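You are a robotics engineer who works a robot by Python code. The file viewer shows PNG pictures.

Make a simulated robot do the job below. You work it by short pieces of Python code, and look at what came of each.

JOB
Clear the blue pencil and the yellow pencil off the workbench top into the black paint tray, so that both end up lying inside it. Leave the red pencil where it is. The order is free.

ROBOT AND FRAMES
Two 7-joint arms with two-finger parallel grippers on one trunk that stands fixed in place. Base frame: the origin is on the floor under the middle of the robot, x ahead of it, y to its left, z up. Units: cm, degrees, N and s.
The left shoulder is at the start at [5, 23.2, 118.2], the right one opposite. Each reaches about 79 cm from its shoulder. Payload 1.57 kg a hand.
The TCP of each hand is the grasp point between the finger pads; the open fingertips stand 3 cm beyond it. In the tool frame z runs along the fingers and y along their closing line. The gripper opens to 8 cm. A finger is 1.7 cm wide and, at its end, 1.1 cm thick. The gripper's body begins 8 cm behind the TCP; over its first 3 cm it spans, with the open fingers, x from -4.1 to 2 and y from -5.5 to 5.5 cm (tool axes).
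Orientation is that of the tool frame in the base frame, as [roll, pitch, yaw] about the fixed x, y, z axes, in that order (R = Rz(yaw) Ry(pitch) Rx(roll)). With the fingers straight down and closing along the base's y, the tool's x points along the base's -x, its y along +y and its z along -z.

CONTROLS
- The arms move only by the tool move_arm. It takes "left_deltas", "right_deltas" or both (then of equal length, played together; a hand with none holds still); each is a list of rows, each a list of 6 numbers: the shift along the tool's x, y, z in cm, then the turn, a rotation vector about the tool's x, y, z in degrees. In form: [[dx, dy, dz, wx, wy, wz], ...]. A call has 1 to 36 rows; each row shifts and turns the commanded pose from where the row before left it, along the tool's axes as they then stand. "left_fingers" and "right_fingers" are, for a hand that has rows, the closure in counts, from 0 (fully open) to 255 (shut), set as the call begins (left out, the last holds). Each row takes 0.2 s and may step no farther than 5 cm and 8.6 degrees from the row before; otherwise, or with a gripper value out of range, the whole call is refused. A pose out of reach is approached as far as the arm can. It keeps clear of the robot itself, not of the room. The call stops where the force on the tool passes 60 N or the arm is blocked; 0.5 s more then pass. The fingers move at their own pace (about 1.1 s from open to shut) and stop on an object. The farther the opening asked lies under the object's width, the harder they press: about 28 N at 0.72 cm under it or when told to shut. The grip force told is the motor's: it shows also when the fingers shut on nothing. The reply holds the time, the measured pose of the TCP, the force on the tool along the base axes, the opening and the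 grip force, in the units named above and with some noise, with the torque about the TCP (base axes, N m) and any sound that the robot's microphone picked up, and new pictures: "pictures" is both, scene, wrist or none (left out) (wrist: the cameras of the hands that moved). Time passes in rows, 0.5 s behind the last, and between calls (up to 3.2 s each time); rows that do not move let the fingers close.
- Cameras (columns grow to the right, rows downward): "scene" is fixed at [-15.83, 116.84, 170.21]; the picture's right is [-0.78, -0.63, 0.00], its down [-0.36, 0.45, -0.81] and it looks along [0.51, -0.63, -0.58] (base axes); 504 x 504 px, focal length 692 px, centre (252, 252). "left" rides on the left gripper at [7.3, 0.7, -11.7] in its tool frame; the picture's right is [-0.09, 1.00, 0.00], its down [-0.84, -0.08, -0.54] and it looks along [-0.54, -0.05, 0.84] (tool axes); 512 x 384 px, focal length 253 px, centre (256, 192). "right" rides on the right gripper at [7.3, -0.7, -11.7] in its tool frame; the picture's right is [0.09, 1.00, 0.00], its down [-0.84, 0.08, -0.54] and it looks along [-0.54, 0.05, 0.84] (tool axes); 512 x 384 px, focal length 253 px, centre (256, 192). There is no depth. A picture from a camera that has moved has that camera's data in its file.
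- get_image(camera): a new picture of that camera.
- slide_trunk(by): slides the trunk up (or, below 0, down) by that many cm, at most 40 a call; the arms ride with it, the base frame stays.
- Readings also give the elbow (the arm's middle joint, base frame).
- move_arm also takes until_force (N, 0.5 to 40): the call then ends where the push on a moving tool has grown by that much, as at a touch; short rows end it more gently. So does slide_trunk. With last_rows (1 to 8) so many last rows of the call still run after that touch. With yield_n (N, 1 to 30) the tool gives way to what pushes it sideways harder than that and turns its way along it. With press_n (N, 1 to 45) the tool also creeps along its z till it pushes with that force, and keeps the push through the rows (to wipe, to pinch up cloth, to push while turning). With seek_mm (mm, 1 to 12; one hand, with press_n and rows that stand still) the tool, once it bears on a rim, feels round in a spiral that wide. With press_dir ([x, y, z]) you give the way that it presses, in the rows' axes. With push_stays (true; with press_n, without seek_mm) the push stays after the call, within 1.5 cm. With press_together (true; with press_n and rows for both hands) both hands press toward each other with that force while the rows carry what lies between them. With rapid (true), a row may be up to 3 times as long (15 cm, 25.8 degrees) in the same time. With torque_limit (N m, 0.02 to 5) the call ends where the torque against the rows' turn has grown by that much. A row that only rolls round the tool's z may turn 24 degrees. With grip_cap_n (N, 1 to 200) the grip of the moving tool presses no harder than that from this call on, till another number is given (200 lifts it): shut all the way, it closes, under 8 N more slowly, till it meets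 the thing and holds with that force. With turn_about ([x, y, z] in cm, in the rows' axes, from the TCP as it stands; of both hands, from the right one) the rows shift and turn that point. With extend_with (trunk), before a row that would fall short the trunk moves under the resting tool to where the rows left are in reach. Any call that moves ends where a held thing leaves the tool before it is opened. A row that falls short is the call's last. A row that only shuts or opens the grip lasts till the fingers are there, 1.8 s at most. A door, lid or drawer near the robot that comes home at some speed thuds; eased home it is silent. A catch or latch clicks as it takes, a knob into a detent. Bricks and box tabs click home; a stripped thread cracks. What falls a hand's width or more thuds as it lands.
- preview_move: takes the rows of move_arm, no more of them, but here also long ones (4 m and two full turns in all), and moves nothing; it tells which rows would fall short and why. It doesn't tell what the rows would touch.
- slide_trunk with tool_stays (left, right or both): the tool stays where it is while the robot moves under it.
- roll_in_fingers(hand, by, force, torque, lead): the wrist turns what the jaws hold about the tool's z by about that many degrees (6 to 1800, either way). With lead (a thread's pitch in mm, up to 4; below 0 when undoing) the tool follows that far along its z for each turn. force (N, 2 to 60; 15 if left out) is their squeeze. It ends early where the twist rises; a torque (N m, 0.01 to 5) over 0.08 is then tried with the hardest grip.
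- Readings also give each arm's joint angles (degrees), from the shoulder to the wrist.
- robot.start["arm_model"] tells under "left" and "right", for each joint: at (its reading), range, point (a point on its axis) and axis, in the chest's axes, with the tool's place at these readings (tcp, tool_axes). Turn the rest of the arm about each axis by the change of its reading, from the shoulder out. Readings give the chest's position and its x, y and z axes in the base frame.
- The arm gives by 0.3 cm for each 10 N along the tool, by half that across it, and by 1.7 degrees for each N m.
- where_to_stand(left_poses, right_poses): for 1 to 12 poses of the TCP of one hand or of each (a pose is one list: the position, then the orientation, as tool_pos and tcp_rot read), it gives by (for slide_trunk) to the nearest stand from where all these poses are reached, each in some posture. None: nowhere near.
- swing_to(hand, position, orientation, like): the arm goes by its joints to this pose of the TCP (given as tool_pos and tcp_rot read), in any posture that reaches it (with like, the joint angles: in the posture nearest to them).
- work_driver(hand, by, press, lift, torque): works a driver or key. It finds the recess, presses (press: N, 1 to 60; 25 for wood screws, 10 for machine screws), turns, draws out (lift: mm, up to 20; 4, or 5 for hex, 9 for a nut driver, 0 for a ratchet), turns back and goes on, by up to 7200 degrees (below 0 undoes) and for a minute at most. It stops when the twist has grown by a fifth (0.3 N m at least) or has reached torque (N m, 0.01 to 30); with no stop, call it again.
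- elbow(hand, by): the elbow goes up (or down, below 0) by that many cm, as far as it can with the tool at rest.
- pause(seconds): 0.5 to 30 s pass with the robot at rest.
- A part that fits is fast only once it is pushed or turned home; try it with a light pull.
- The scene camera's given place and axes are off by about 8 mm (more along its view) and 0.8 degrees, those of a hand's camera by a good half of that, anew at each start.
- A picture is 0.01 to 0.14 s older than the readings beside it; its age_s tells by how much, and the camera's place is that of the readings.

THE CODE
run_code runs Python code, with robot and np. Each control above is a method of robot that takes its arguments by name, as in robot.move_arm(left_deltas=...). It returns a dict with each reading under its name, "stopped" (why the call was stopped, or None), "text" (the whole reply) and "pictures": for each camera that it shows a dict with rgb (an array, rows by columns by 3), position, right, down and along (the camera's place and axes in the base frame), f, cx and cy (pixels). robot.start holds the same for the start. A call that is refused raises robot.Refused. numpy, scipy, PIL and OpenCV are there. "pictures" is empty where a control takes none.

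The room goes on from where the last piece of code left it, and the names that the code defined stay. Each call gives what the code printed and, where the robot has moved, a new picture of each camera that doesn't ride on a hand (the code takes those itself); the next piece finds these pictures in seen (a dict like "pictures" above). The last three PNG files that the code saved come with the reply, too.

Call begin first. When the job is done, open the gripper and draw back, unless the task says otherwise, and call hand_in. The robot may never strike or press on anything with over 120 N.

Request:
begin()

```text
The code runs in /workdir/runs/start0.
t: 0.0
left_tool_pos: [25.04, 32.68, 117.43]
left_tcp_rot: [179.9, 0.1, -179.8]
left_ft_force: [1.2, 0.3, -0.2]
left_ft_torque: [0.01, -0.01, -0.01]
left_finger_gap: 8.0
left_grasp_force: 0.1
left_joint angles: [20.5, 121.4, 11.6, 125.9, -45.9, 96.9, -143.7]
left_elbow: [1.46, 48.19, 133.56]
right_tool_pos: [34.35, 4.99, 118.89]
right_tcp_rot: [179.9, 0.0, -180.0]
right_ft_force: [-0.6, 0.0, 0.2]
right_ft_torque: [0.01, 0.0, -0.01]
right_finger_gap: 8.01
right_grasp_force: 0.0
right_joint angles: [113.1, 1.0, -73.5, 82.7, -68.1, 108.3, -91.3]
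right_elbow: [31.81, -22.06, 130.1]
trunk travel left (down, up): [-35.0, 9.3]
chest position: [-0.03, -0.01, 118.05]
chest axes: [[1.0, 0.0, 0.0], [0.0, 1.0, 0.0], [0.0, 0.0, 1.0]]
at 0 s; pictures: scene
```

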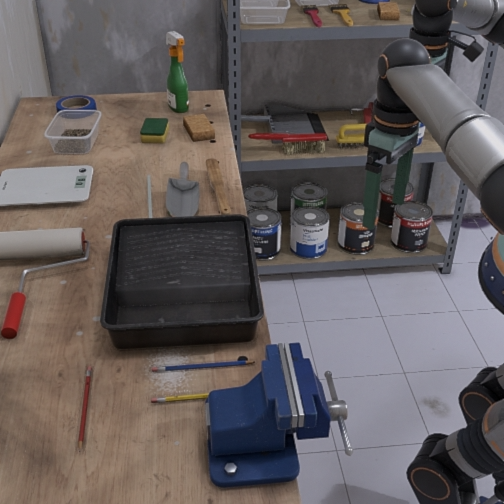

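```python
from PIL import Image
import json
print(robot.start.keys())
for k,v in robot.start.items():
    if k not in ('pictures','text'): print(k, v)
for c in ['scene','left','right']:
    r = robot.get_image(camera=c)
    p = r['pictures'][c]
    print(c, {k:v for k,v in p.items() if k!='rgb'})
    im = Image.fromarray(p['rgb'])
    if c=='scene':
        im = im.crop((40,180,380,504)).resize((1020,972), Image.LANCZOS)
    im.save(f'{c}0.png')
```

```text
dict_keys(['stopped', 'text', 't', 'left_tool_pos', 'left_tcp_rot', 'left_ft_force', 'left_ft_torque', 'left_finger_gap', 'left_grasp_force', 'left_joint angles', 'left_elbow', 'right_tool_pos', 'right_tcp_rot', 'right_ft_force', 'right_ft_torque', 'right_finger_gap', 'right_grasp_force', 'right_joint angles', 'right_elbow', 'trunk travel left (down, up)', 'chest position', 'chest axes', 'pictures', 'arm_model'])
stopped None
t 0.0
left_tool_pos [25.04, 32.68, 117.43]
left_tcp_rot [179.9, 0.1, -179.8]
left_ft_force [1.2, 0.3, -0.2]
left_ft_torque [0.01, -0.01, -0.01]
left_finger_gap 8.0
left_grasp_force 0.1
left_joint angles [20.5, 121.4, 11.6, 125.9, -45.9, 96.9, -143.7]
left_elbow [1.46, 48.19, 133.56]
right_tool_pos [34.35, 4.99, 118.89]
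right_tcp_rot [179.9, 0.0, -180.0]
right_ft_force [-0.6, 0.0, 0.2]
right_ft_torque [0.01, 0.0, -0.01]
right_finger_gap 8.01
right_grasp_force 0.0
right_joint angles [113.1, 1.0, -73.5, 82.7, -68.1, 108.3, -91.3]
right_elbow [31.81, -22.06, 130.1]
trunk travel left (down, up) [-35.0, 9.3]
chest position [-0.03, -0.01, 118.05]
chest axes [[1.0, 0.0, 0.0], [0.0, 1.0, 0.0], [0.0, 0.0, 1.0]]
arm_model {'left': {'at': [20.55, 121.43, 11.61, 125.88, -45.88, 96.93, -143.74], 'range': [[-66.0, 170.0], [-23.0, 147.0], [-147.0, 147.0], [2.0, 144.0], [-164.0, 164.0], [-115.0, 115.0], [-172.0, 172.0]], 'point': [[5.0, 16.77, 0.0], [5.0, 23.21, 0.0], [3.38, 30.75, 4.31], [1.32, 48.13, 15.39], [9.34, 44.05, 17.89], [24.88, 32.71, 20.27], [24.89, 32.71, 14.77]], 'axis': [[0.0, -1.0, 0.0], [0.9364, 0.0, 0.351], [0.1831, -0.8532, -0.4883], [0.4818, 0.5108, -0.712], [-0.8016, 0.5851, -0.1226], [0.5895, 0.8078, 0.0007], [-0.002, 0.0005, 1.0]], 'slides': [False, False, False, False, False, False, False], 'tcp': [24.92, 32.7, -0.73], 'tool_axes': [[-1.0, -0.0024, -0.002], [-0.0024, 1.0, -0.0005], [0.002, -0.0005, -1.0]]}, 'right': {'at': [113.08, 1.01, -73.46, 82.69, -68.07, 108.35, -91.31], 'range': [[-66.0, 170.0], [-23.0, 147.0], [-147.0, 147.0], [2.0, 144.0], [-164.0, 164.0], [-115.0, 115.0], [-172.0, 172.0]], 'point': [[5.0, -16.77, 0.0], [5.0, -23.21, 0.0], [13.13, -23.36, 3.46], [31.9, -21.81, 12.08], [33.94, -13.44, 15.68], [34.37, 4.94, 21.8], [34.37, 4.95, 16.3]], 'axis': [[0.0, -1.0, 0.0], [0.3921, 0.0, -0.9199], [0.9198, -0.0177, 0.392], [-0.3805, -0.2846, 0.8799], [0.0219, 0.9484, 0.3162], [-0.9997, 0.0232, -0.0003], [0.0004, 0.0014, -1.0]], 'slides': [False, False, False, False, False, False, False], 'tcp': [34.38, 4.97, 0.8], 'tool_axes': [[-1.0, 0.0003, -0.0004], [0.0003, 1.0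, 0.0014], [0.0004, 0.0014, -1.0]]}}
scene {'position': array([-15.83, 116.84, 170.21]), 'right': array([-0.7784, -0.6278,  0.    ]), 'down': array([-0.3641,  0.4515, -0.8146]), 'along': array([ 0.5114, -0.6341, -0.58  ]), 'f': 692.4, 'cx': 252.0, 'cy': 252.0, 'age_s': 0.057}
left {'position': array([ 17.59,  33.46, 129.22]), 'right': array([ 0.0896,  0.996 , -0.0015]), 'down': array([ 0.8359, -0.0744,  0.5438]), 'along': array([ 0.5416, -0.0499, -0.8392]), 'f': 253.1, 'cx': 256.0, 'cy': 192.0, 'age_s': 0.022}
right {'position': array([ 27.07,   4.22, 130.72]), 'right': array([-0.0937,  0.9956,  0.0011]), 'down': array([0.8372, 0.0782, 0.5412]), 'along': array([ 0.5387,  0.0517, -0.8409]), 'f': 253.1, 'cx': 256.0, 'cy': 192.0, 'age_s': 0.025}
at 0 s; pictures: scene0.png, left0.png, right0.png
```

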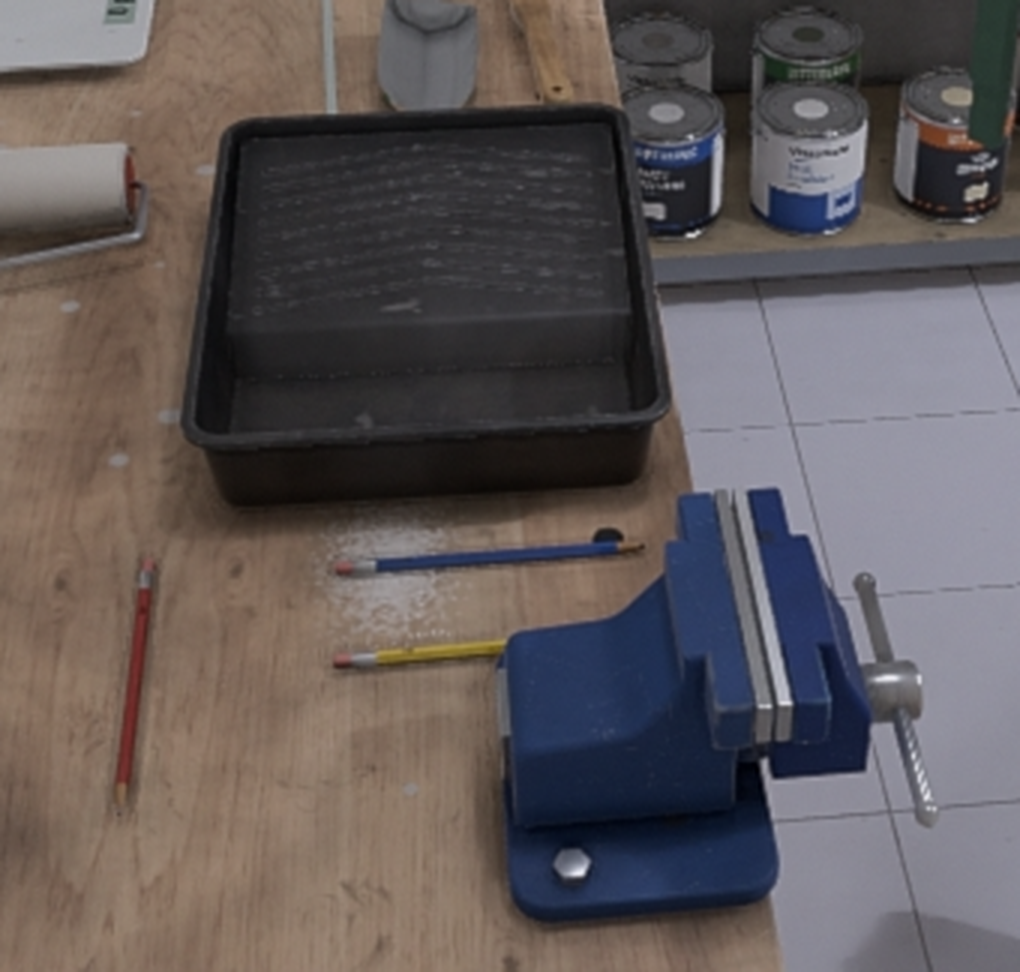

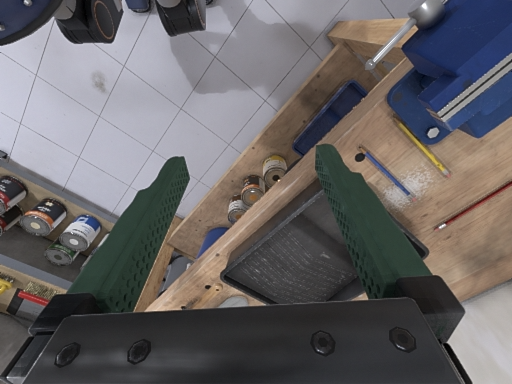

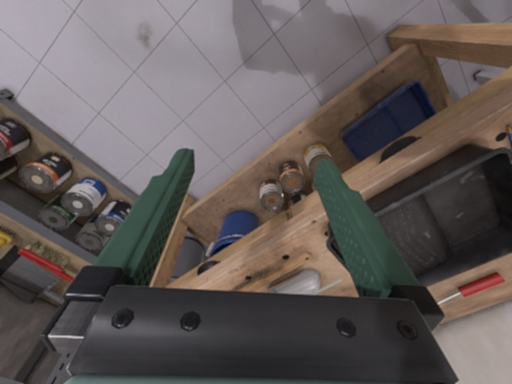

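```python
from scipy.spatial.transform import Rotation as Rot
def ray(p,u,v):
    d = np.array(p['along'])+np.array(p['right'])*(u-p['cx'])/p['f']+np.array(p['down'])*(v-p['cy'])/p['f']
    return np.array(p['position'],float), d/np.linalg.norm(d)
def tri(*obs):
    A=np.zeros((3,3));b=np.zeros(3)
    rs=[ray(*o) for o in obs]
    for o,d in rs:
        M=np.eye(3)-np.outer(d,d);A+=M;b+=M@o
    x=np.linalg.solve(A,b)
    return x.round(2),[round(float(np.linalg.norm(np.cross(x-o,d))),2) for o,d in rs]
def onz(p,u,v,z):
    o,d=ray(p,u,v);return (o+d*(z-o[2])/d[2]).round(2)
def proj(p,X):
    d=np.array(X,float)-p['position'];z=d@p['along']
    return np.array([p['cx']+p['f']*(d@p['right'])/z,p['cy']+p['f']*(d@p['down'])/z])
def crop(p,box,s,name):
    im=Image.fromarray(p['rgb']).crop(box);im.resize((im.width*s,im.height*s),Image.LANCZOS).save(name)
S0=robot.get_image(camera='scene')['pictures']['scene']
L0=robot.get_image(camera='left')['pictures']['left']
crop(L0,(312,60,512,280),5,'l0c.png')
print(tri((S0,152,369.5),(L0,411,195)))
print(tri((S0,255,362.5),(L0,360,146)))
print(tri((S0,151.5,400.7),(L0,448,174)))
print(tri((S0,90,366),(L0,435,229)))
print(tri((S0,242.5,358.5),(L0,359.5,157)))
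```

```text
(array([49.33, 62.44, 86.28]), [0.41, 0.41])
(array([37.02, 50.4 , 86.65]), [0.08, 0.08])
(array([44.21, 67.71, 86.97]), [0.15, 0.15])
(array([57.68, 68.93, 87.32]), [0.03, 0.03])
(array([39.44, 50.74, 86.32]), [0.14, 0.14])
at 0 s; pictures: l0c.png
```

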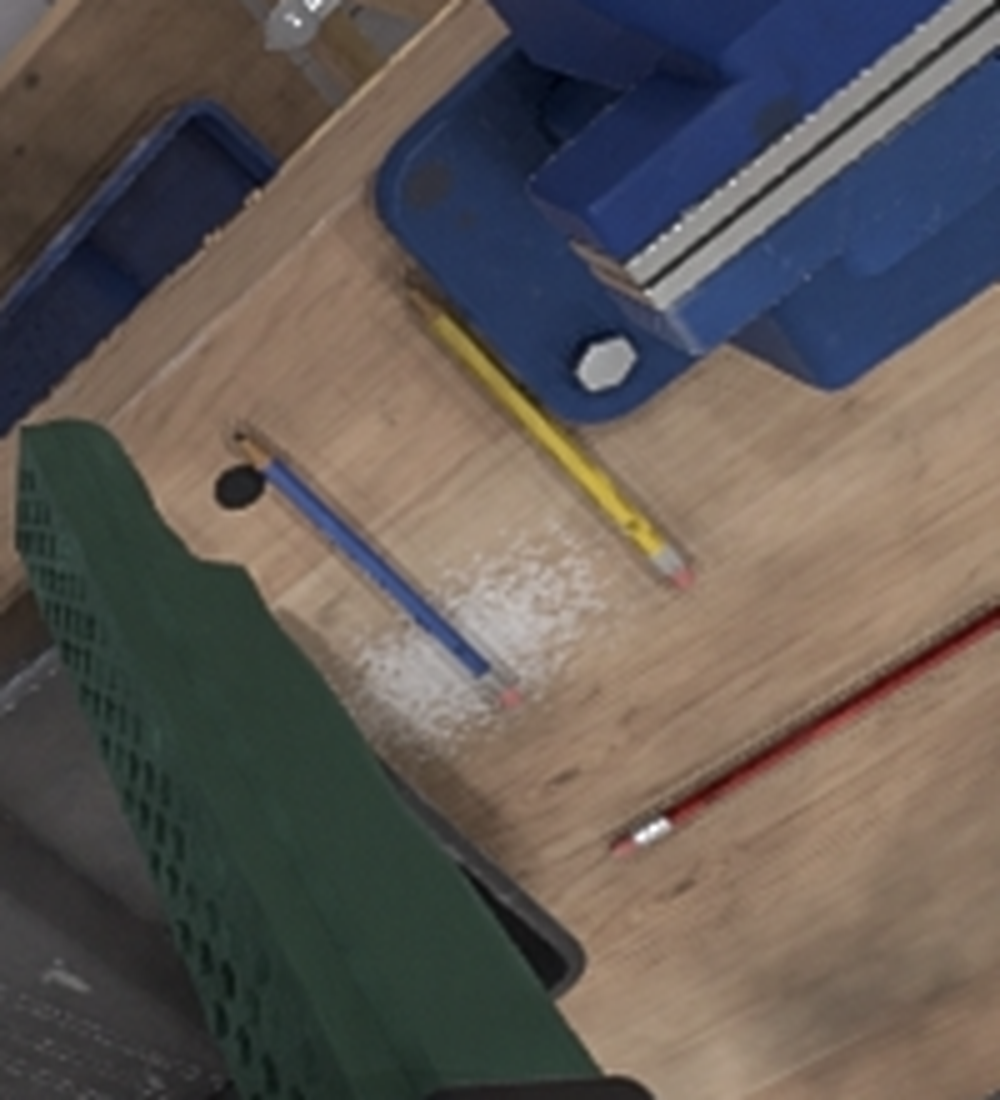

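```python
print('jaw far end',tri((S0,284.3,343.3),(L0,441,118)))
print('jaw near end',onz(S0,40+773/3,180+705/3,100))
print('tray corner near left', tri((S0,40+185/3,180+440/3),(L0,312+583/5,60+965/5)))
for n,(u,v) in dict(nl=(101.5,327),nr=(263,318),fr=(248,214),fl=(114,220)).items():
    print(n,onz(S0,u,v,93))
print('plate corner',onz(L0,312+590/5,60+420/5,87.5),onz(L0,312+378/5,60+210/5,87.5))
print('yellow',onz(L0,312+410/5,60+290/5,86.6),onz(L0,312+690/5,60+585/5,86.6))
print('blue',onz(L0,312+238/5,60+435/5,86.6),onz(L0,312+517/5,60+703/5,86.6))
state={'r':robot.start}
def pose(r=None,h='left'):
    r=r or state['r']
    return np.array(r[h+'_tool_pos'],float),Rot.from_euler('xyz',r[h+'_tcp_rot'],degrees=True)
def down(yaw,tilt=0,side=0):
    # yaw of tool; tilt about tool y, side about tool x
    return Rot.from_euler('xyz',[180,0,yaw],degrees=True)*Rot.from_euler('y',tilt,degrees=True)*Rot.from_euler('x',side,degrees=True)
cmd={'p':pose()[0],'R':pose()[1]}
def rows_to(p1,R1,step=2.5,astep=5,p0=None,R0=None,n=None):
    if p0 is None: p0,R0=pose()
    p1=np.array(p1,float)
    rv=(R0.inv()*R1).as_rotvec()
    if n is None: n=int(max(1,np.ceil(np.linalg.norm(p1-p0)/step),np.ceil(np.degrees(np.linalg.norm(rv))/astep)))
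    rows=[]
    for i in range(n):
        Ri=R0*Rot.from_rotvec(rv*i/n)
        rows.append(list(Ri.inv().apply((p1-p0)/n))+list(np.degrees(rv/n)))
    return [[float(x) for x in r] for r in rows]
rows=rows_to([41,56,116],down(225))
print(robot.preview_move(left_deltas=rows)['text'])
```

```text
jaw far end (array([28.39, 54.44, 99.2 ]), [0.09, 0.09])
jaw near end [ 18.23  65.06 100.  ]
tray corner near left (array([58.63, 64.74, 92.85]), [0.14, 0.14])
nl [58.25 64.99 93.  ]
nr [38.68 46.28 93.  ]
fr [61.46 22.33 93.  ]
fl [81.46 41.41 93.  ]
plate corner [37.26 62.16 87.5 ] [29.34 53.42 87.5 ]
yellow [32.35 55.43 86.6 ] [44.98 68.53 86.6 ]
blue [37.14 50.34 86.6 ] [50.08 63.28 86.6 ]
every row is in reach
at 0 s; pictures: scene
```

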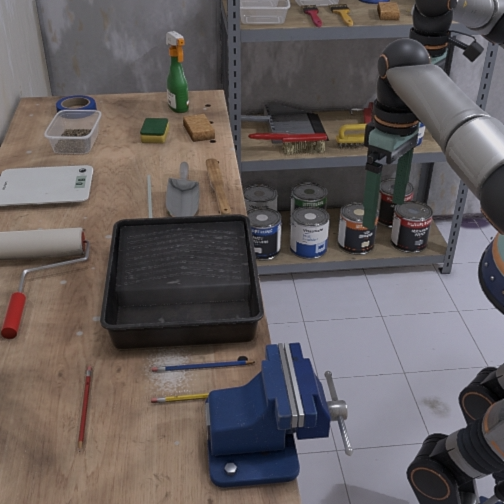

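```python
def show(r):
    print({k:r[k] for k in ['stopped','t','left_tool_pos','left_tcp_rot','left_ft_force','left_finger_gap','left_grasp_force','left_joint angles','left_elbow'] if k in r})
    for l in r['text'].split('\n'):
        if 'sound' in l.lower() or 'short' in l.lower() or 'heard' in l.lower(): print(l)
def go(p,R,step=2.5,astep=5,n=None,extra=0,**kw):
    rows=rows_to(p,R,step,astep,n=n)+[[0]*6]*extra
    r=robot.move_arm(left_deltas=rows,pictures='both',**kw)
    state['r']=r;show(r);return r
def savew(r,name,s=2):
    p=r['pictures']['left'];crop(p,(0,0,512,384),s,name);return p
r=go([44,58,114],down(225),extra=2)
L1=savew(r,'l1.png')
print(r['text'])
```

```text
{'stopped': None, 't': 3.2, 'left_tool_pos': [43.83, 58.07, 113.95], 'left_tcp_rot': [-179.7, -0.4, -135.3], 'left_ft_force': [-0.3, -0.2, -0.1], 'left_finger_gap': 8.0, 'left_grasp_force': 0.0, 'left_joint angles': [-38.4, 130.1, 17.1, 45.5, -48.9, 93.5, -159.0], 'left_elbow': [18.52, 45.35, 132.09]}
t: 3.2
left_tool_pos: [43.83, 58.07, 113.95]
left_tcp_rot: [-179.7, -0.4, -135.3]
left_ft_force: [-0.3, -0.2, -0.1]
left_mean force: [0.17, 0.53, -0.01]
left_ft_torque: [-0.06, 0.02, -0.01]
left_finger_gap: 8.0
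left_grasp_force: 0.0
left_joint angles: [-38.4, 130.1, 17.1, 45.5, -48.9, 93.5, -159.0]
left_elbow: [18.52, 45.35, 132.09]
right_tool_pos: [34.31, 4.97, 118.91]
right_tcp_rot: [179.9, 0.1, -180.0]
right_ft_force: [0.5, 0.0, 0.4]
right_mean force: [0.03, -0.17, 0.03]
right_ft_torque: [-0.01, 0.01, -0.02]
right_finger_gap: 8.01
right_grasp_force: 0.0
right_joint angles: [113.2, 1.0, -73.4, 82.5, -68.0, 108.5, -91.4]
right_elbow: [31.81, -22.06, 130.1]
left joints allow a turn about the tool's z of: [10.0, -340.0]
trunk travel left (down, up): [-35.0, 9.3]
chest position: [-0.07, -0.07, 118.09]
chest axes: [[1.0, 0.0, 0.0004], [0.0, 1.0, 0.0001], [-0.0004, -0.0001, 1.0]]
at 3 s; pictures: scene, l1.png
```

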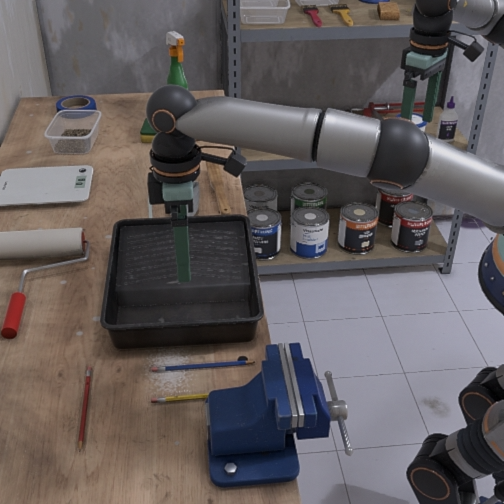

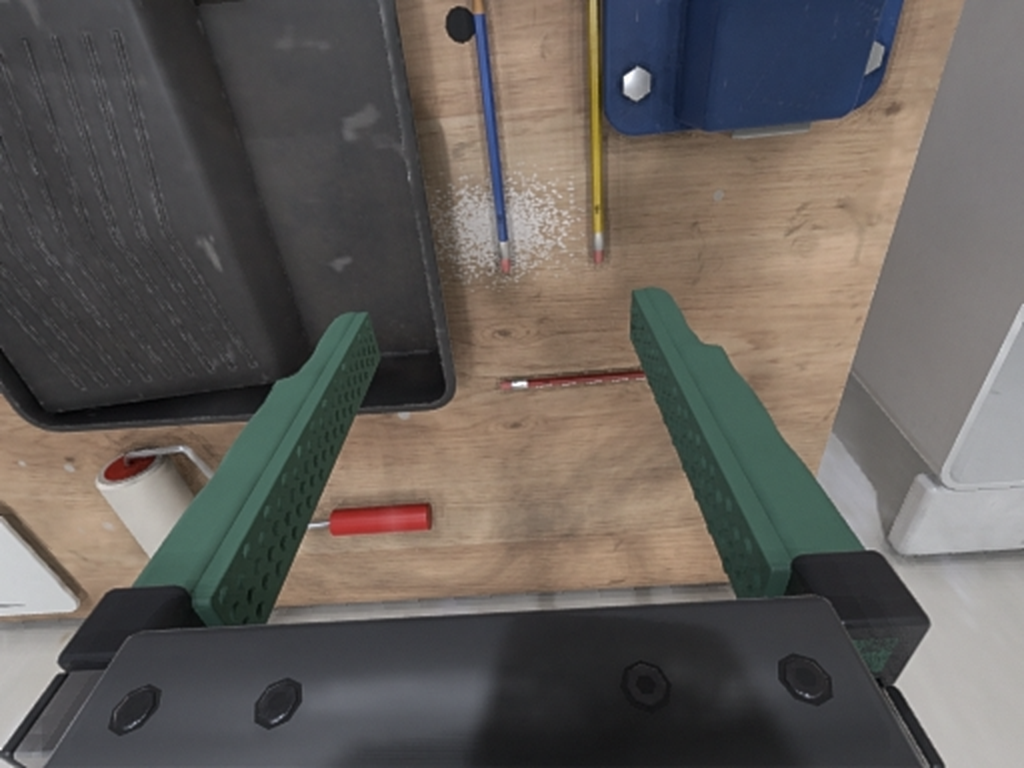

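```python
r=go([37,51,111],down(225),extra=3,left_fingers=160)
L2=savew(r,'l2.png')
crop(L1,(200,0,380,200),5,'l1c.png')
crop(L2,(190,0,390,220),5,'l2c.png')
```

```text
{'stopped': None, 't': 4.9, 'left_tool_pos': [37.14, 50.85, 110.86], 'left_tcp_rot': [179.7, 0.4, -135.0], 'left_ft_force': [1.1, -0.2, -0.1], 'left_finger_gap': 3.02, 'left_grasp_force': 0.0, 'left_joint angles': [-6.4, 120.1, 2.5, 88.1, -60.4, 86.7, -135.2], 'left_elbow': [8.76, 48.52, 132.42]}
at 5 s; pictures: scene, l2.png, l1c.png, l2c.png
```

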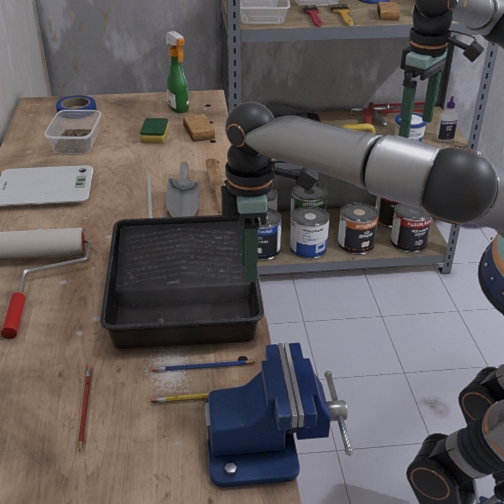

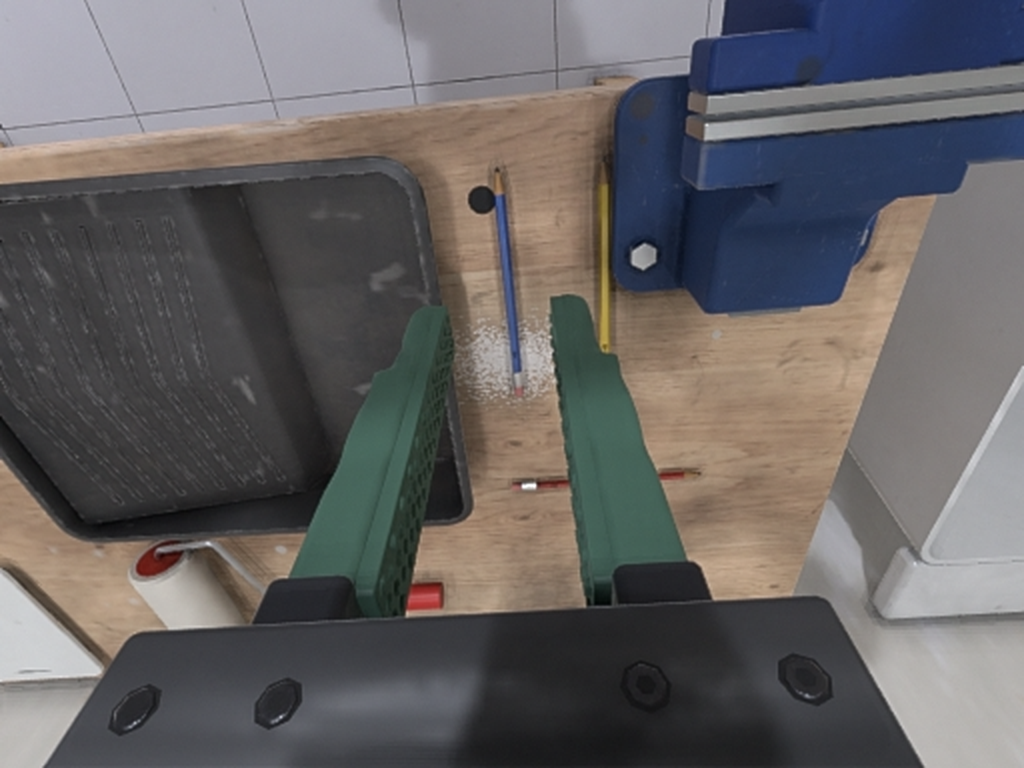

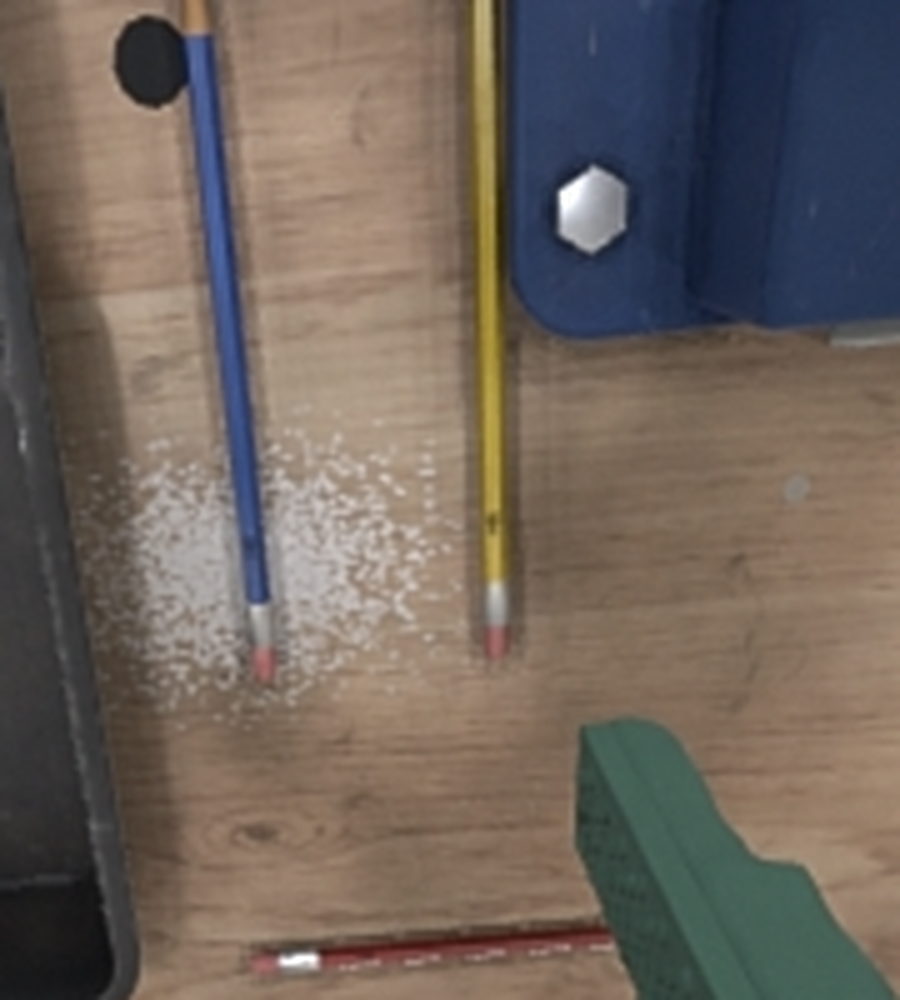

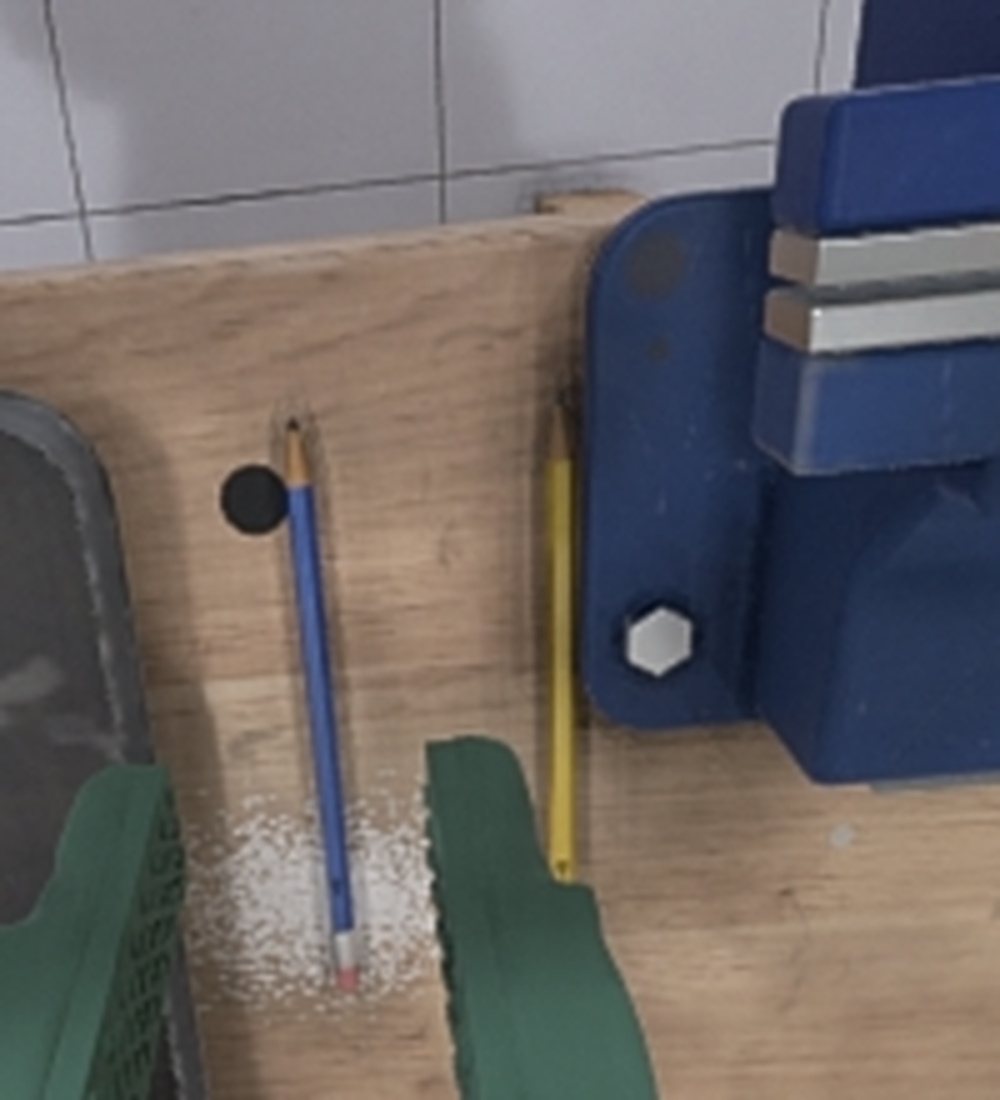

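```python
a1=lambda x,y:(L1,200+x/5,y/5)
a2=lambda x,y:(L2,190+x/5,y/5)
a0=lambda x,y:(L0,312+x/5,60+y/5)
A=np.array([1,1,0])/2**.5; B=np.array([-1,1,0])/2**.5
ab=lambda X:np.array([X@A,X@B,X[2]]).round(2)
xyz=lambda a,b,z:a*A+b*B+np.array([0,0,z])
for n,o in dict(hole=[a1(152,62),a2(254,499),a0(239,487)],bl_paint0=[a1(199,36),a2(300,487),a0(268,464)],bl_paint1=[a1(258,603),a2(343,931),a0(486,672)],bl_er=[a1(264,665),a2(347,979),a0(510,697)],
   ymark=[a1(493,521),a2(562,866),a0(633,523)],bolt=[a1(592,209),a2(660,641),a0(606,363)],spot=[a1(796,488),a2(841,835)],
   yer=[a1(496,642),a0(683,577)],ypaint0=[a2(558,461),a0(437,318)],jaw=[a2(812,285),a0(645,290)]).items():
    X,e=tri(*o);print(n,X,ab(X),e, ab(tri(*o[:2])[0]))
for z in (86.6,):
  print('blue',ab(onz(*a2(293,420),z)),ab(onz(*a2(347,990),z)))
  print('yel',ab(onz(*a2(560,390),z)),ab(onz(*a2(562,866),z)),ab(onz(*a1(496,660),z)))
print('plate', [ab(onz(*a2(*q),87.7)) for q in [(588,290),(586,680),(630,728),(750,720)]])
print('tray rim',[ab(onz(L2,u/2,v/2,93)) for u,v in [(425,200),(440,290),(472,505),(380,157),(200,170),(440,525),(100,540)]])
print('tray floor',[ab(onz(L2,u/2,v/2,86.6)) for u,v in [(243,195),(335,465)]])
print('tray floor',[ab(onz(L1,u/2,v/2,86.6)) for u,v in [(200,5),(305,365),(435,350)]])
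```

```text
hole [38.62 49.83 88.2 ] [62.54  7.93 88.2 ] [0.11, 0.16, 0.27] [62.54  7.79 88.29]
bl_paint0 [37.5  50.46 88.83] [62.2   9.16 88.83] [0.12, 0.15, 0.26] [62.2   9.04 89.  ]
bl_paint1 [47.09 60.02 88.74] [75.74  9.14 88.74] [0.14, 0.18, 0.31] [75.74  8.99 88.78]
bl_er [48.51 61.38 88.54] [77.7   9.1  88.54] [0.13, 0.17, 0.29] [77.68  8.95 88.6 ]
ymark [41.06 63.74 88.65] [74.1  16.04 88.65] [0.13, 0.19, 0.31] [74.04 15.86 88.78]
bolt [34.19 60.   90.28] [66.6  18.25 90.28] [0.13, 0.16, 0.28] [66.54 18.03 90.6 ]
spot [35.08 69.71 88.21] [74.1  24.49 88.21] [0.05, 0.05] [74.1  24.49 88.21]
yer [43.46 66.36 88.58] [77.65 16.19 88.58] [0.21, 0.21] [77.65 16.19 88.58]
ypaint0 [32.82 55.29 88.55] [62.3  15.89 88.55] [0.23, 0.23] [62.3  15.89 88.55]
jaw [ 27.99  53.16 100.8 ] [ 57.38  17.8  100.8 ] [0.2, 0.2] [ 57.38  17.8  100.8 ]
blue [61.01  8.92 86.6 ] [79.49  8.82 86.6 ]
yel [60.92 16.01 86.6 ] [75.29 16.19 86.6 ] [78.92 16.26 86.6 ]
plate [array([58.52, 16.5 , 87.7 ]), array([68.58, 16.65, 87.7 ]), array([70.18, 17.97, 87.7 ]), array([70.26, 21.48, 87.7 ])]
tray rim [array([61.19,  4.92, 93.  ]), array([66.64,  4.85, 93.  ]), array([85.64,  4.3 , 93.  ]), array([58.76,  2.91, 93.  ]), array([58.5 , -7.02, 93.  ]), array([87.77,  1.25, 93.  ]), array([ 86.73, -28.44,  93.  ])]
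tray floor [array([61.12, -8.51, 86.6 ]), array([85.72, -9.19, 86.6 ])]
tray floor [array([59.87, -8.35, 86.6 ]), array([ 85.8 , -10.01,  86.6 ]), array([85.39,  1.9 , 86.6 ])]
at 5 s; pictures: none, as the robot has not moved
```

```python
p,R=pose()
def intool(pic,u,v,x,p,R):
    o,d=ray(pic,u,v);o=R.inv().apply(o-p);d=R.inv().apply(d)
    return (o+d*(x-o[0])/d[0]).round(2)
for q in [(551,297),(585,296),(600,350),(620,356),(635,430),(660,490),(686,560),(447,307),(415,308),(375,375),(340,460),(292,575)]:
    print(q,intool(L2,q[0]/2,q[1]/2,0.85,p,R))
print('tray rim',[ab(onz(L2,u/2,v/2,94.8)) for u,v in [(425,200),(440,290),(472,505),(380,157),(200,170),(440,525),(100,540)]])
print('tray rim',[ab(onz(*a0(*q),94.8)) for q in [(400,775),(500,860),(575,935)]])
print('tray rim',[ab(onz(L1,u/2,v/2,94.8)) for u,v in [(397,10),(425,200),(455,385)]])
print('tray floor',[ab(onz(L2,u/2,v/2,88.5)) for u,v in [(243,195),(335,465)]])
r=go(xyz(69.3,9.05,100),down(225),extra=3,left_fingers=190)
L3=savew(r,'l3.png')
```

```text
(551, 297) [0.85 1.29 3.36]
(585, 296) [0.85 2.37 3.21]
(600, 350) [ 0.85  2.33 -0.33]
(620, 356) [ 0.85  2.77 -0.72]
(635, 430) [ 0.85  2.54 -3.72]
(660, 490) [ 0.85  2.62 -5.43]
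(686, 560) [ 0.85  2.65 -6.9 ]
(447, 307) [ 0.85 -2.08  3.27]
(415, 308) [ 0.85 -3.16  3.41]
(375, 375) [ 0.85 -3.54 -0.7 ]
(340, 460) [ 0.85 -3.5  -4.01]
(292, 575) [ 0.85 -3.48 -6.74]
tray rim [array([60.8 ,  5.24, 94.8 ]), array([65.91,  5.18, 94.8 ]), array([83.77,  4.66, 94.8 ]), array([58.51,  3.36, 94.8 ]), array([58.27, -5.98, 94.8 ]), array([85.77,  1.8 , 94.8 ]), array([ 84.8 , -26.09,  94.8 ])]
tray rim [array([71.32,  5.46, 94.8 ]), array([77.44,  5.52, 94.8 ]), array([82.97,  5.26, 94.8 ])]
tray rim [array([62.03,  5.3 , 94.8 ]), array([71.08,  4.98, 94.8 ]), array([84.06,  4.71, 94.8 ])]
tray floor [array([60.78, -7.52, 88.5 ]), array([84.09, -8.16, 88.5 ])]
{'stopped': None, 't': 6.8, 'left_tool_pos': [42.48, 55.42, 100.03], 'left_tcp_rot': [-179.9, 0.1, -134.8], 'left_ft_force': [0.4, -0.8, 0.4], 'left_finger_gap': 2.03, 'left_grasp_force': 0.0, 'left_joint angles': [-38.2, 119.6, 12.9, 71.1, -57.5, 72.4, -145.6], 'left_elbow': [16.0, 48.61, 128.28]}
at 7 s; pictures: scene, l3.png
```

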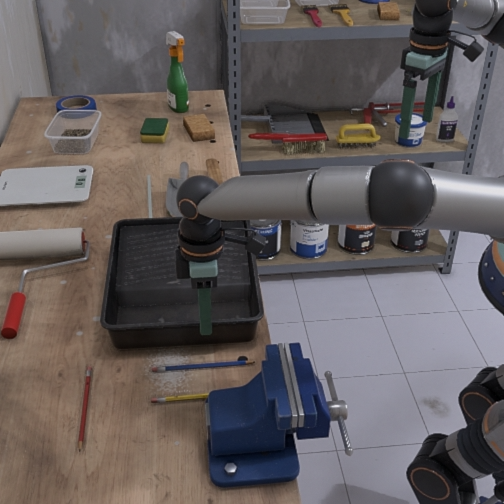

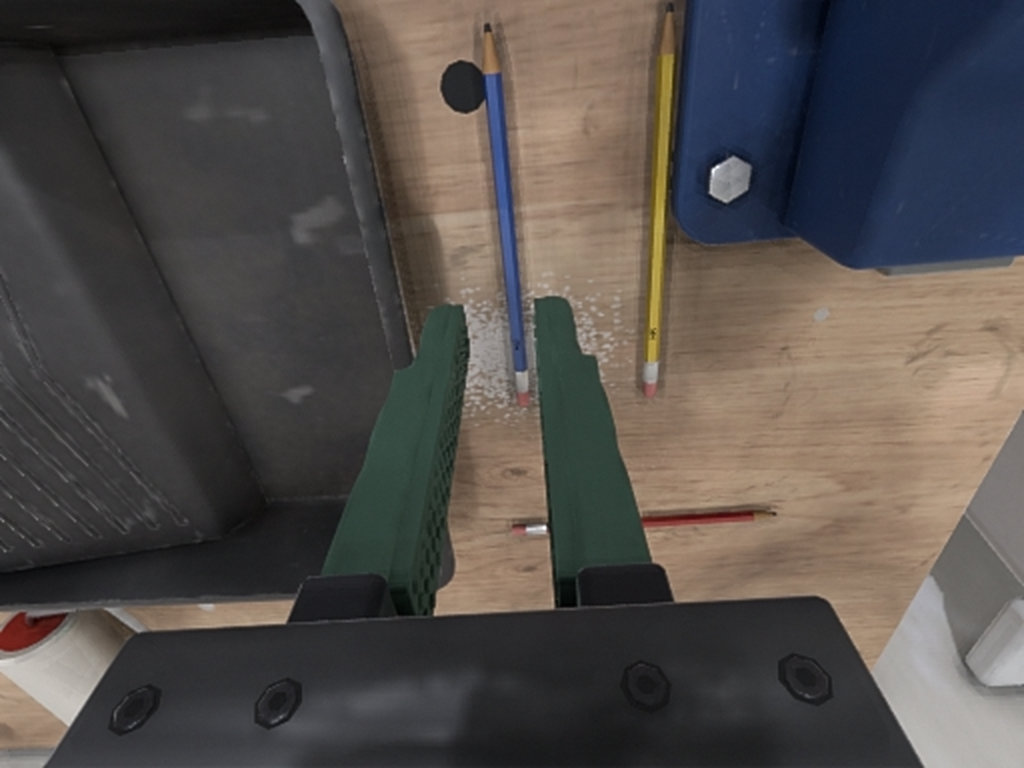

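```python
p,R=pose()
a3=lambda x,y:(L3,x/2,y/2)
for n,o in dict(hole=[a1(152,62),a2(254,499),a3(463,86)],bl_paint0=[a1(199,36),a2(300,487),a3(492,73)],bl_paint1=[a1(258,603),a2(343,931),a3(520,371)],
   ymark=[a1(493,521),a2(562,866),a3(653,333)],bolt=[a1(592,209),a2(660,641),a3(730,179)],spot=[a1(796,488),a2(841,835),a3(822,315)]).items():
    X,e=tri(*o);print(n,ab(X),e)
print('blue',ab(onz(*a3(487,23),88.6)),ab(onz(*a3(523,406),88.6)))
print('yel',ab(onz(*a3(670,2),88.6)),ab(onz(*a3(650,397),88.6)))
print(intool(L3,462/2,305/2,.85,p,R),intool(L3,535/2,299/2,.85,p,R), ab(p))
r=go(xyz(69.4,9.4,93.5),down(225),step=1.5,extra=3,until_force=5)
L4=savew(r,'l4.png')
```

```text
hole [62.58  7.78 88.22] [0.05, 0.03, 0.06]
bl_paint0 [62.23  9.02 88.93] [0.05, 0.02, 0.06]
bl_paint1 [75.67  8.99 88.98] [0.02, 0.06, 0.06]
ymark [74.   15.83 89.01] [0.04, 0.08, 0.08]
bolt [66.57 18.02 90.6 ] [0.04, 0.03, 0.07]
spot [74.06 24.42 88.38] [0.05, 0.07, 0.08]
blue [60.7   8.98 88.6 ] [78.28  8.96 88.6 ]
yel [60.68 15.73 88.6 ] [78.3  16.02 88.6 ]
[ 0.85 -1.52  3.33] [0.85 0.84 3.3 ] [ 69.23   9.15 100.03]
{'stopped': None, 't': 10.2, 'left_tool_pos': [42.46, 55.58, 93.52], 'left_tcp_rot': [-179.9, 0.1, -134.8], 'left_ft_force': [-0.5, 0.2, 0.4], 'left_finger_gap': 2.03, 'left_grasp_force': 0.1, 'left_joint angles': [-48.9, 118.7, 14.7, 70.4, -56.6, 63.6, -146.5], 'left_elbow': [17.25, 48.62, 126.3]}
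at 10 s; pictures: scene, l4.png
```

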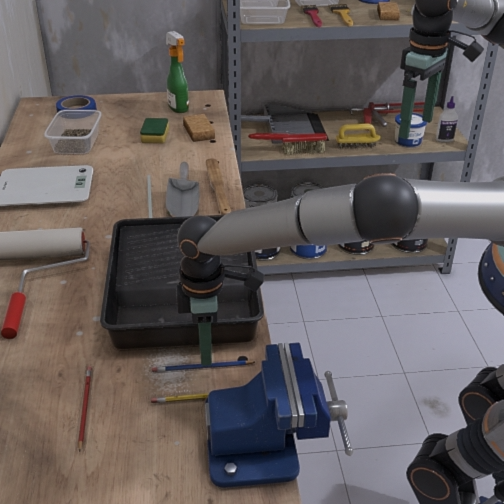

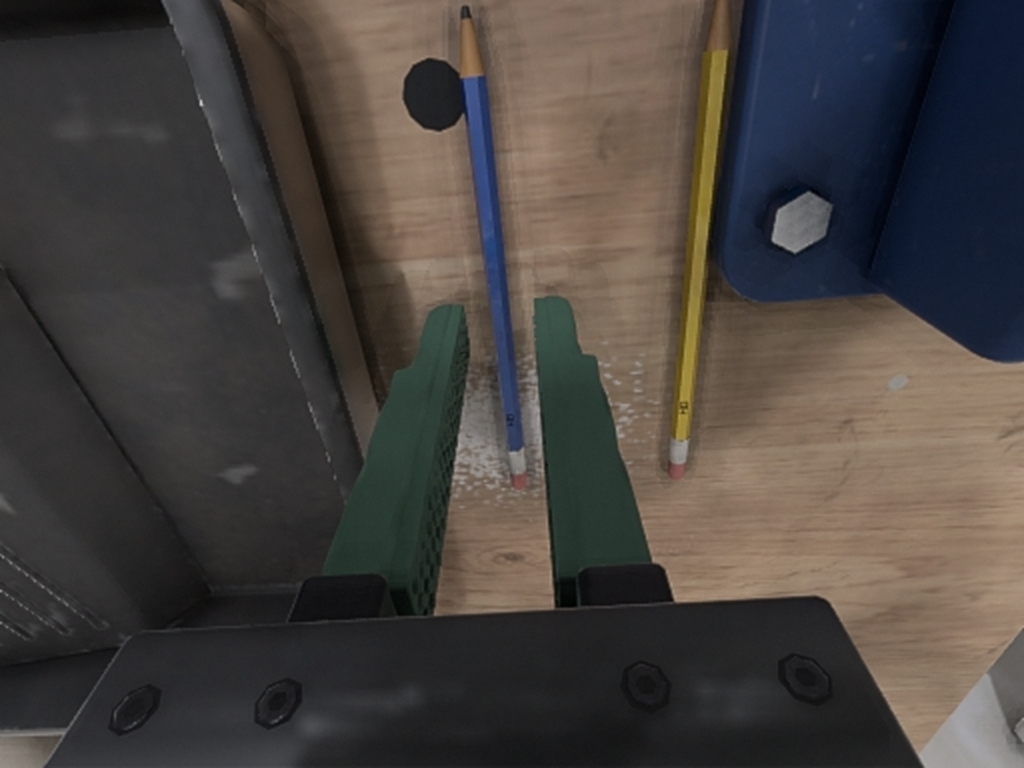

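```python
r=go(xyz(69.4,9.35,90.5),down(225),step=0.2,until_force=3)
L5=savew(r,'l5.png')
print(r['text'])
```

```text
{'stopped': "stopped in row 16 (left hand): the force on the tool changed by as much as was asked; the commanded pose now lies on the row's line, as far along as the tool got", 't': 13.8, 'left_tool_pos': [42.42, 55.67, 91.0], 'left_tcp_rot': [180.0, -0.4, -134.8], 'left_ft_force': [-0.5, 0.1, 0.1], 'left_finger_gap': 2.03, 'left_grasp_force': 0.2, 'left_joint angles': [-54.6, 119.1, 16.3, 68.7, -55.0, 60.7, -147.7], 'left_elbow': [18.18, 49.08, 125.4]}
t: 13.8
left_tool_pos: [42.42, 55.67, 91.0]
left_tcp_rot: [180.0, -0.4, -134.8]
left_ft_force: [-0.5, 0.1, 0.1]
left_ft_torque: [0.01, 0.02, 0.02]
left_finger_gap: 2.03
left_grasp_force: 0.2
left_joint angles: [-54.6, 119.1, 16.3, 68.7, -55.0, 60.7, -147.7]
left_elbow: [18.18, 49.08, 125.4]
right_tool_pos: [34.33, 4.98, 118.89]
right_tcp_rot: [179.9, 0.0, -180.0]
right_ft_force: [0.0, -0.5, -0.5]
right_ft_torque: [0.03, 0.0, 0.02]
right_finger_gap: 8.01
right_grasp_force: 0.1
right_joint angles: [113.2, 1.0, -73.4, 82.5, -68.0, 108.5, -91.4]
right_elbow: [31.81, -22.06, 130.1]
left joints allow a turn about the tool's z of: [20.0, -350.0]
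trunk travel left (down, up): [-34.9, 9.4]
chest position: [-0.04, -0.07, 118.08]
chest axes: [[1.0, 0.0, 0.0001], [0.0, 1.0, 0.0001], [-0.0001, -0.0001, 1.0]]
stopped in row 16 (left hand): the force on the tool changed by as much as was asked; the commanded pose now lies on the row's line, as far along as the tool got
at 14 s; pictures: scene, l5.png
```

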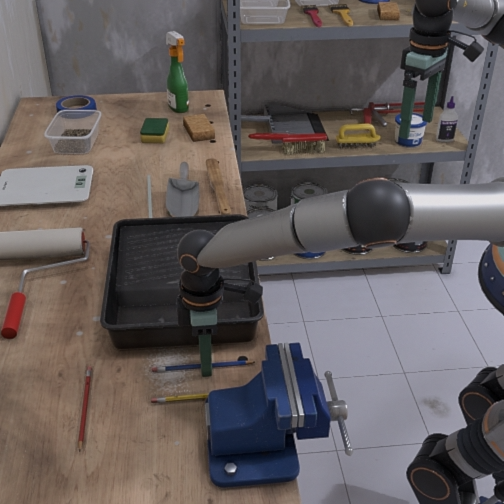

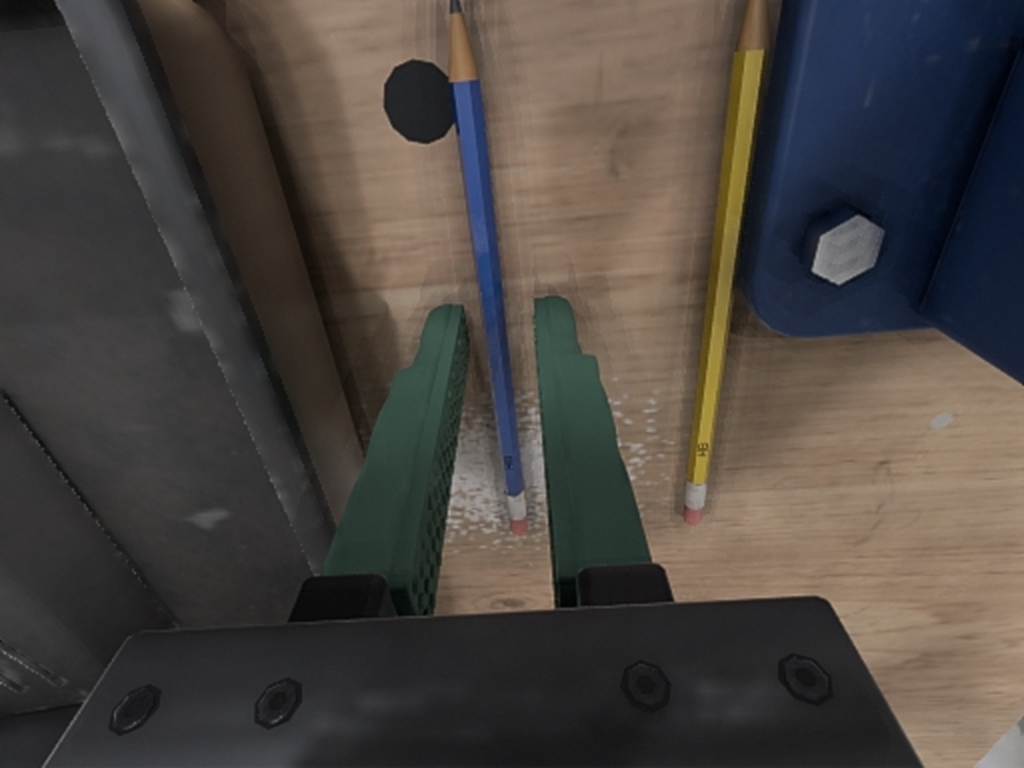

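```python
r=robot.move_arm(left_deltas=[[0,0,-0.05,0,0,0]]+[[0]*6]*7,left_fingers=255,grip_cap_n=14,pictures='both');state['r']=r;show(r)
L6=savew(r,'l6.png')
if 0.3<r['left_finger_gap']<1.0:
    p,R=pose()
    r=go(p+[0,0,3],down(225),step=0.6,extra=2)
    L7=savew(r,'l7.png')
```

```text
{'stopped': None, 't': 16.2, 'left_tool_pos': [42.42, 55.68, 91.0], 'left_tcp_rot': [180.0, -0.4, -134.8], 'left_ft_force': [-0.5, 0.3, 0.3], 'left_finger_gap': 0.62, 'left_grasp_force': 23.0, 'left_joint angles': [-54.5, 119.1, 16.3, 68.7, -55.0, 60.8, -147.7], 'left_elbow': [18.18, 49.08, 125.4]}
{'stopped': None, 't': 17.7, 'left_tool_pos': [42.33, 55.76, 94.02], 'left_tcp_rot': [179.7, 0.0, -135.3], 'left_ft_force': [0.4, -0.4, 0.5], 'left_finger_gap': 0.62, 'left_grasp_force': 23.8, 'left_joint angles': [-48.2, 118.9, 14.5, 70.3, -56.7, 64.5, -146.8], 'left_elbow': [17.15, 48.9, 126.36]}
at 18 s; pictures: scene, l6.png, l7.png
```

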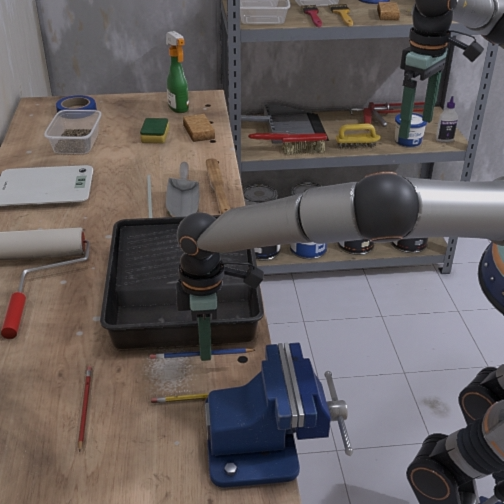

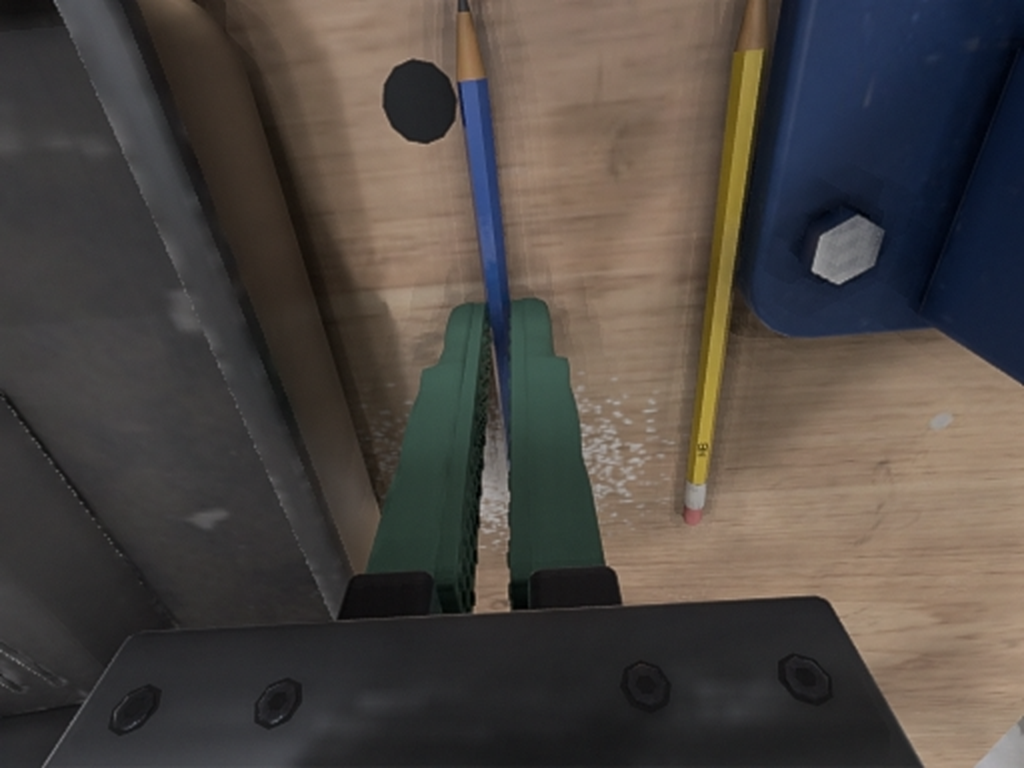

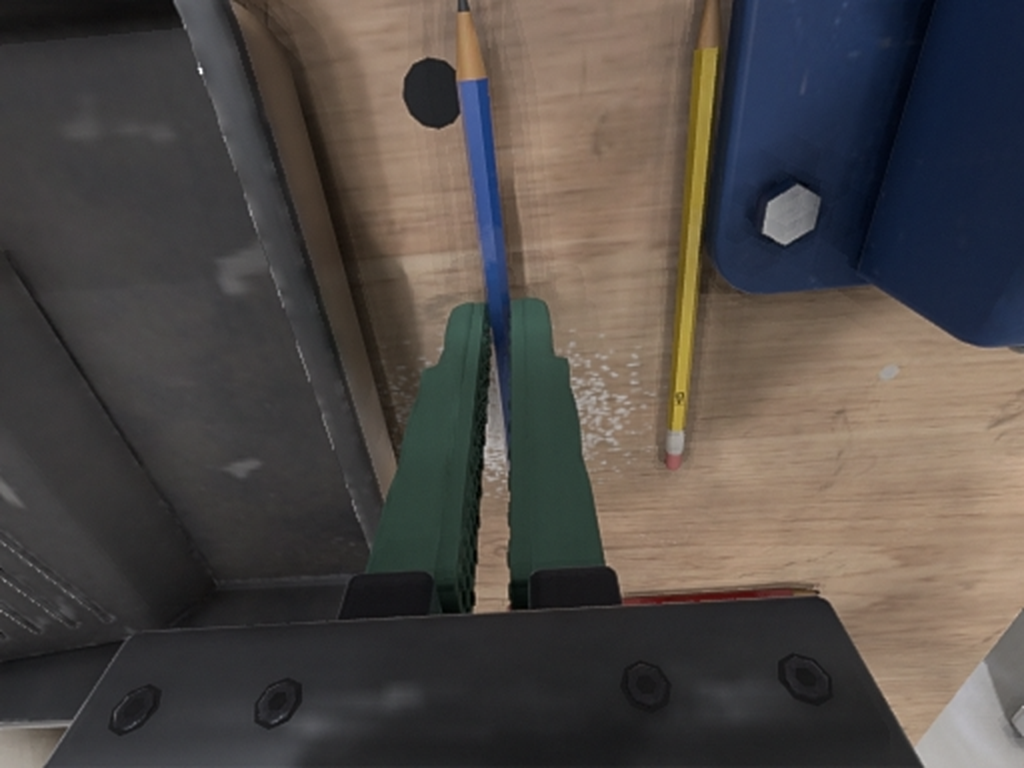

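```python
r=go(xyz(70,9.4,102),down(225),step=1.5)
r=go(xyz(72.3,-4.0,102),down(225),step=1.5,extra=2)
L8=savew(r,'l8.png')
print(robot.preview_move(left_deltas=rows_to(xyz(72.3,-4,91),down(225)))['text'])
```

```text
{'stopped': None, 't': 19.5, 'left_tool_pos': [43.05, 56.09, 102.17], 'left_tcp_rot': [-179.9, 0.1, -135.0], 'left_ft_force': [0.1, 0.4, 0.1], 'left_finger_gap': 0.62, 'left_grasp_force': 23.3, 'left_joint angles': [-38.3, 120.9, 14.0, 67.2, -56.0, 75.5, -148.0], 'left_elbow': [15.98, 47.78, 128.81]}
{'stopped': None, 't': 22.0, 'left_tool_pos': [53.85, 48.22, 101.82], 'left_tcp_rot': [-179.9, 0.1, -135.0], 'left_ft_force': [-0.8, -0.1, -0.5], 'left_finger_gap': 0.62, 'left_grasp_force': 22.9, 'left_joint angles': [-62.3, 140.7, 26.9, 44.9, -42.7, 77.8, -146.8], 'left_elbow': [26.48, 41.23, 127.16]}
left hand would fall short: row 4, 5 (row 4: joint 1, 2 at its end (1 is at the shoulder); short by 2.2 cm and 0.0 degrees; another posture of the arm reaches the last pose; with extend_with the robot looks for a place from which the rows are in reach)
at 22 s; pictures: scene, l8.png
```

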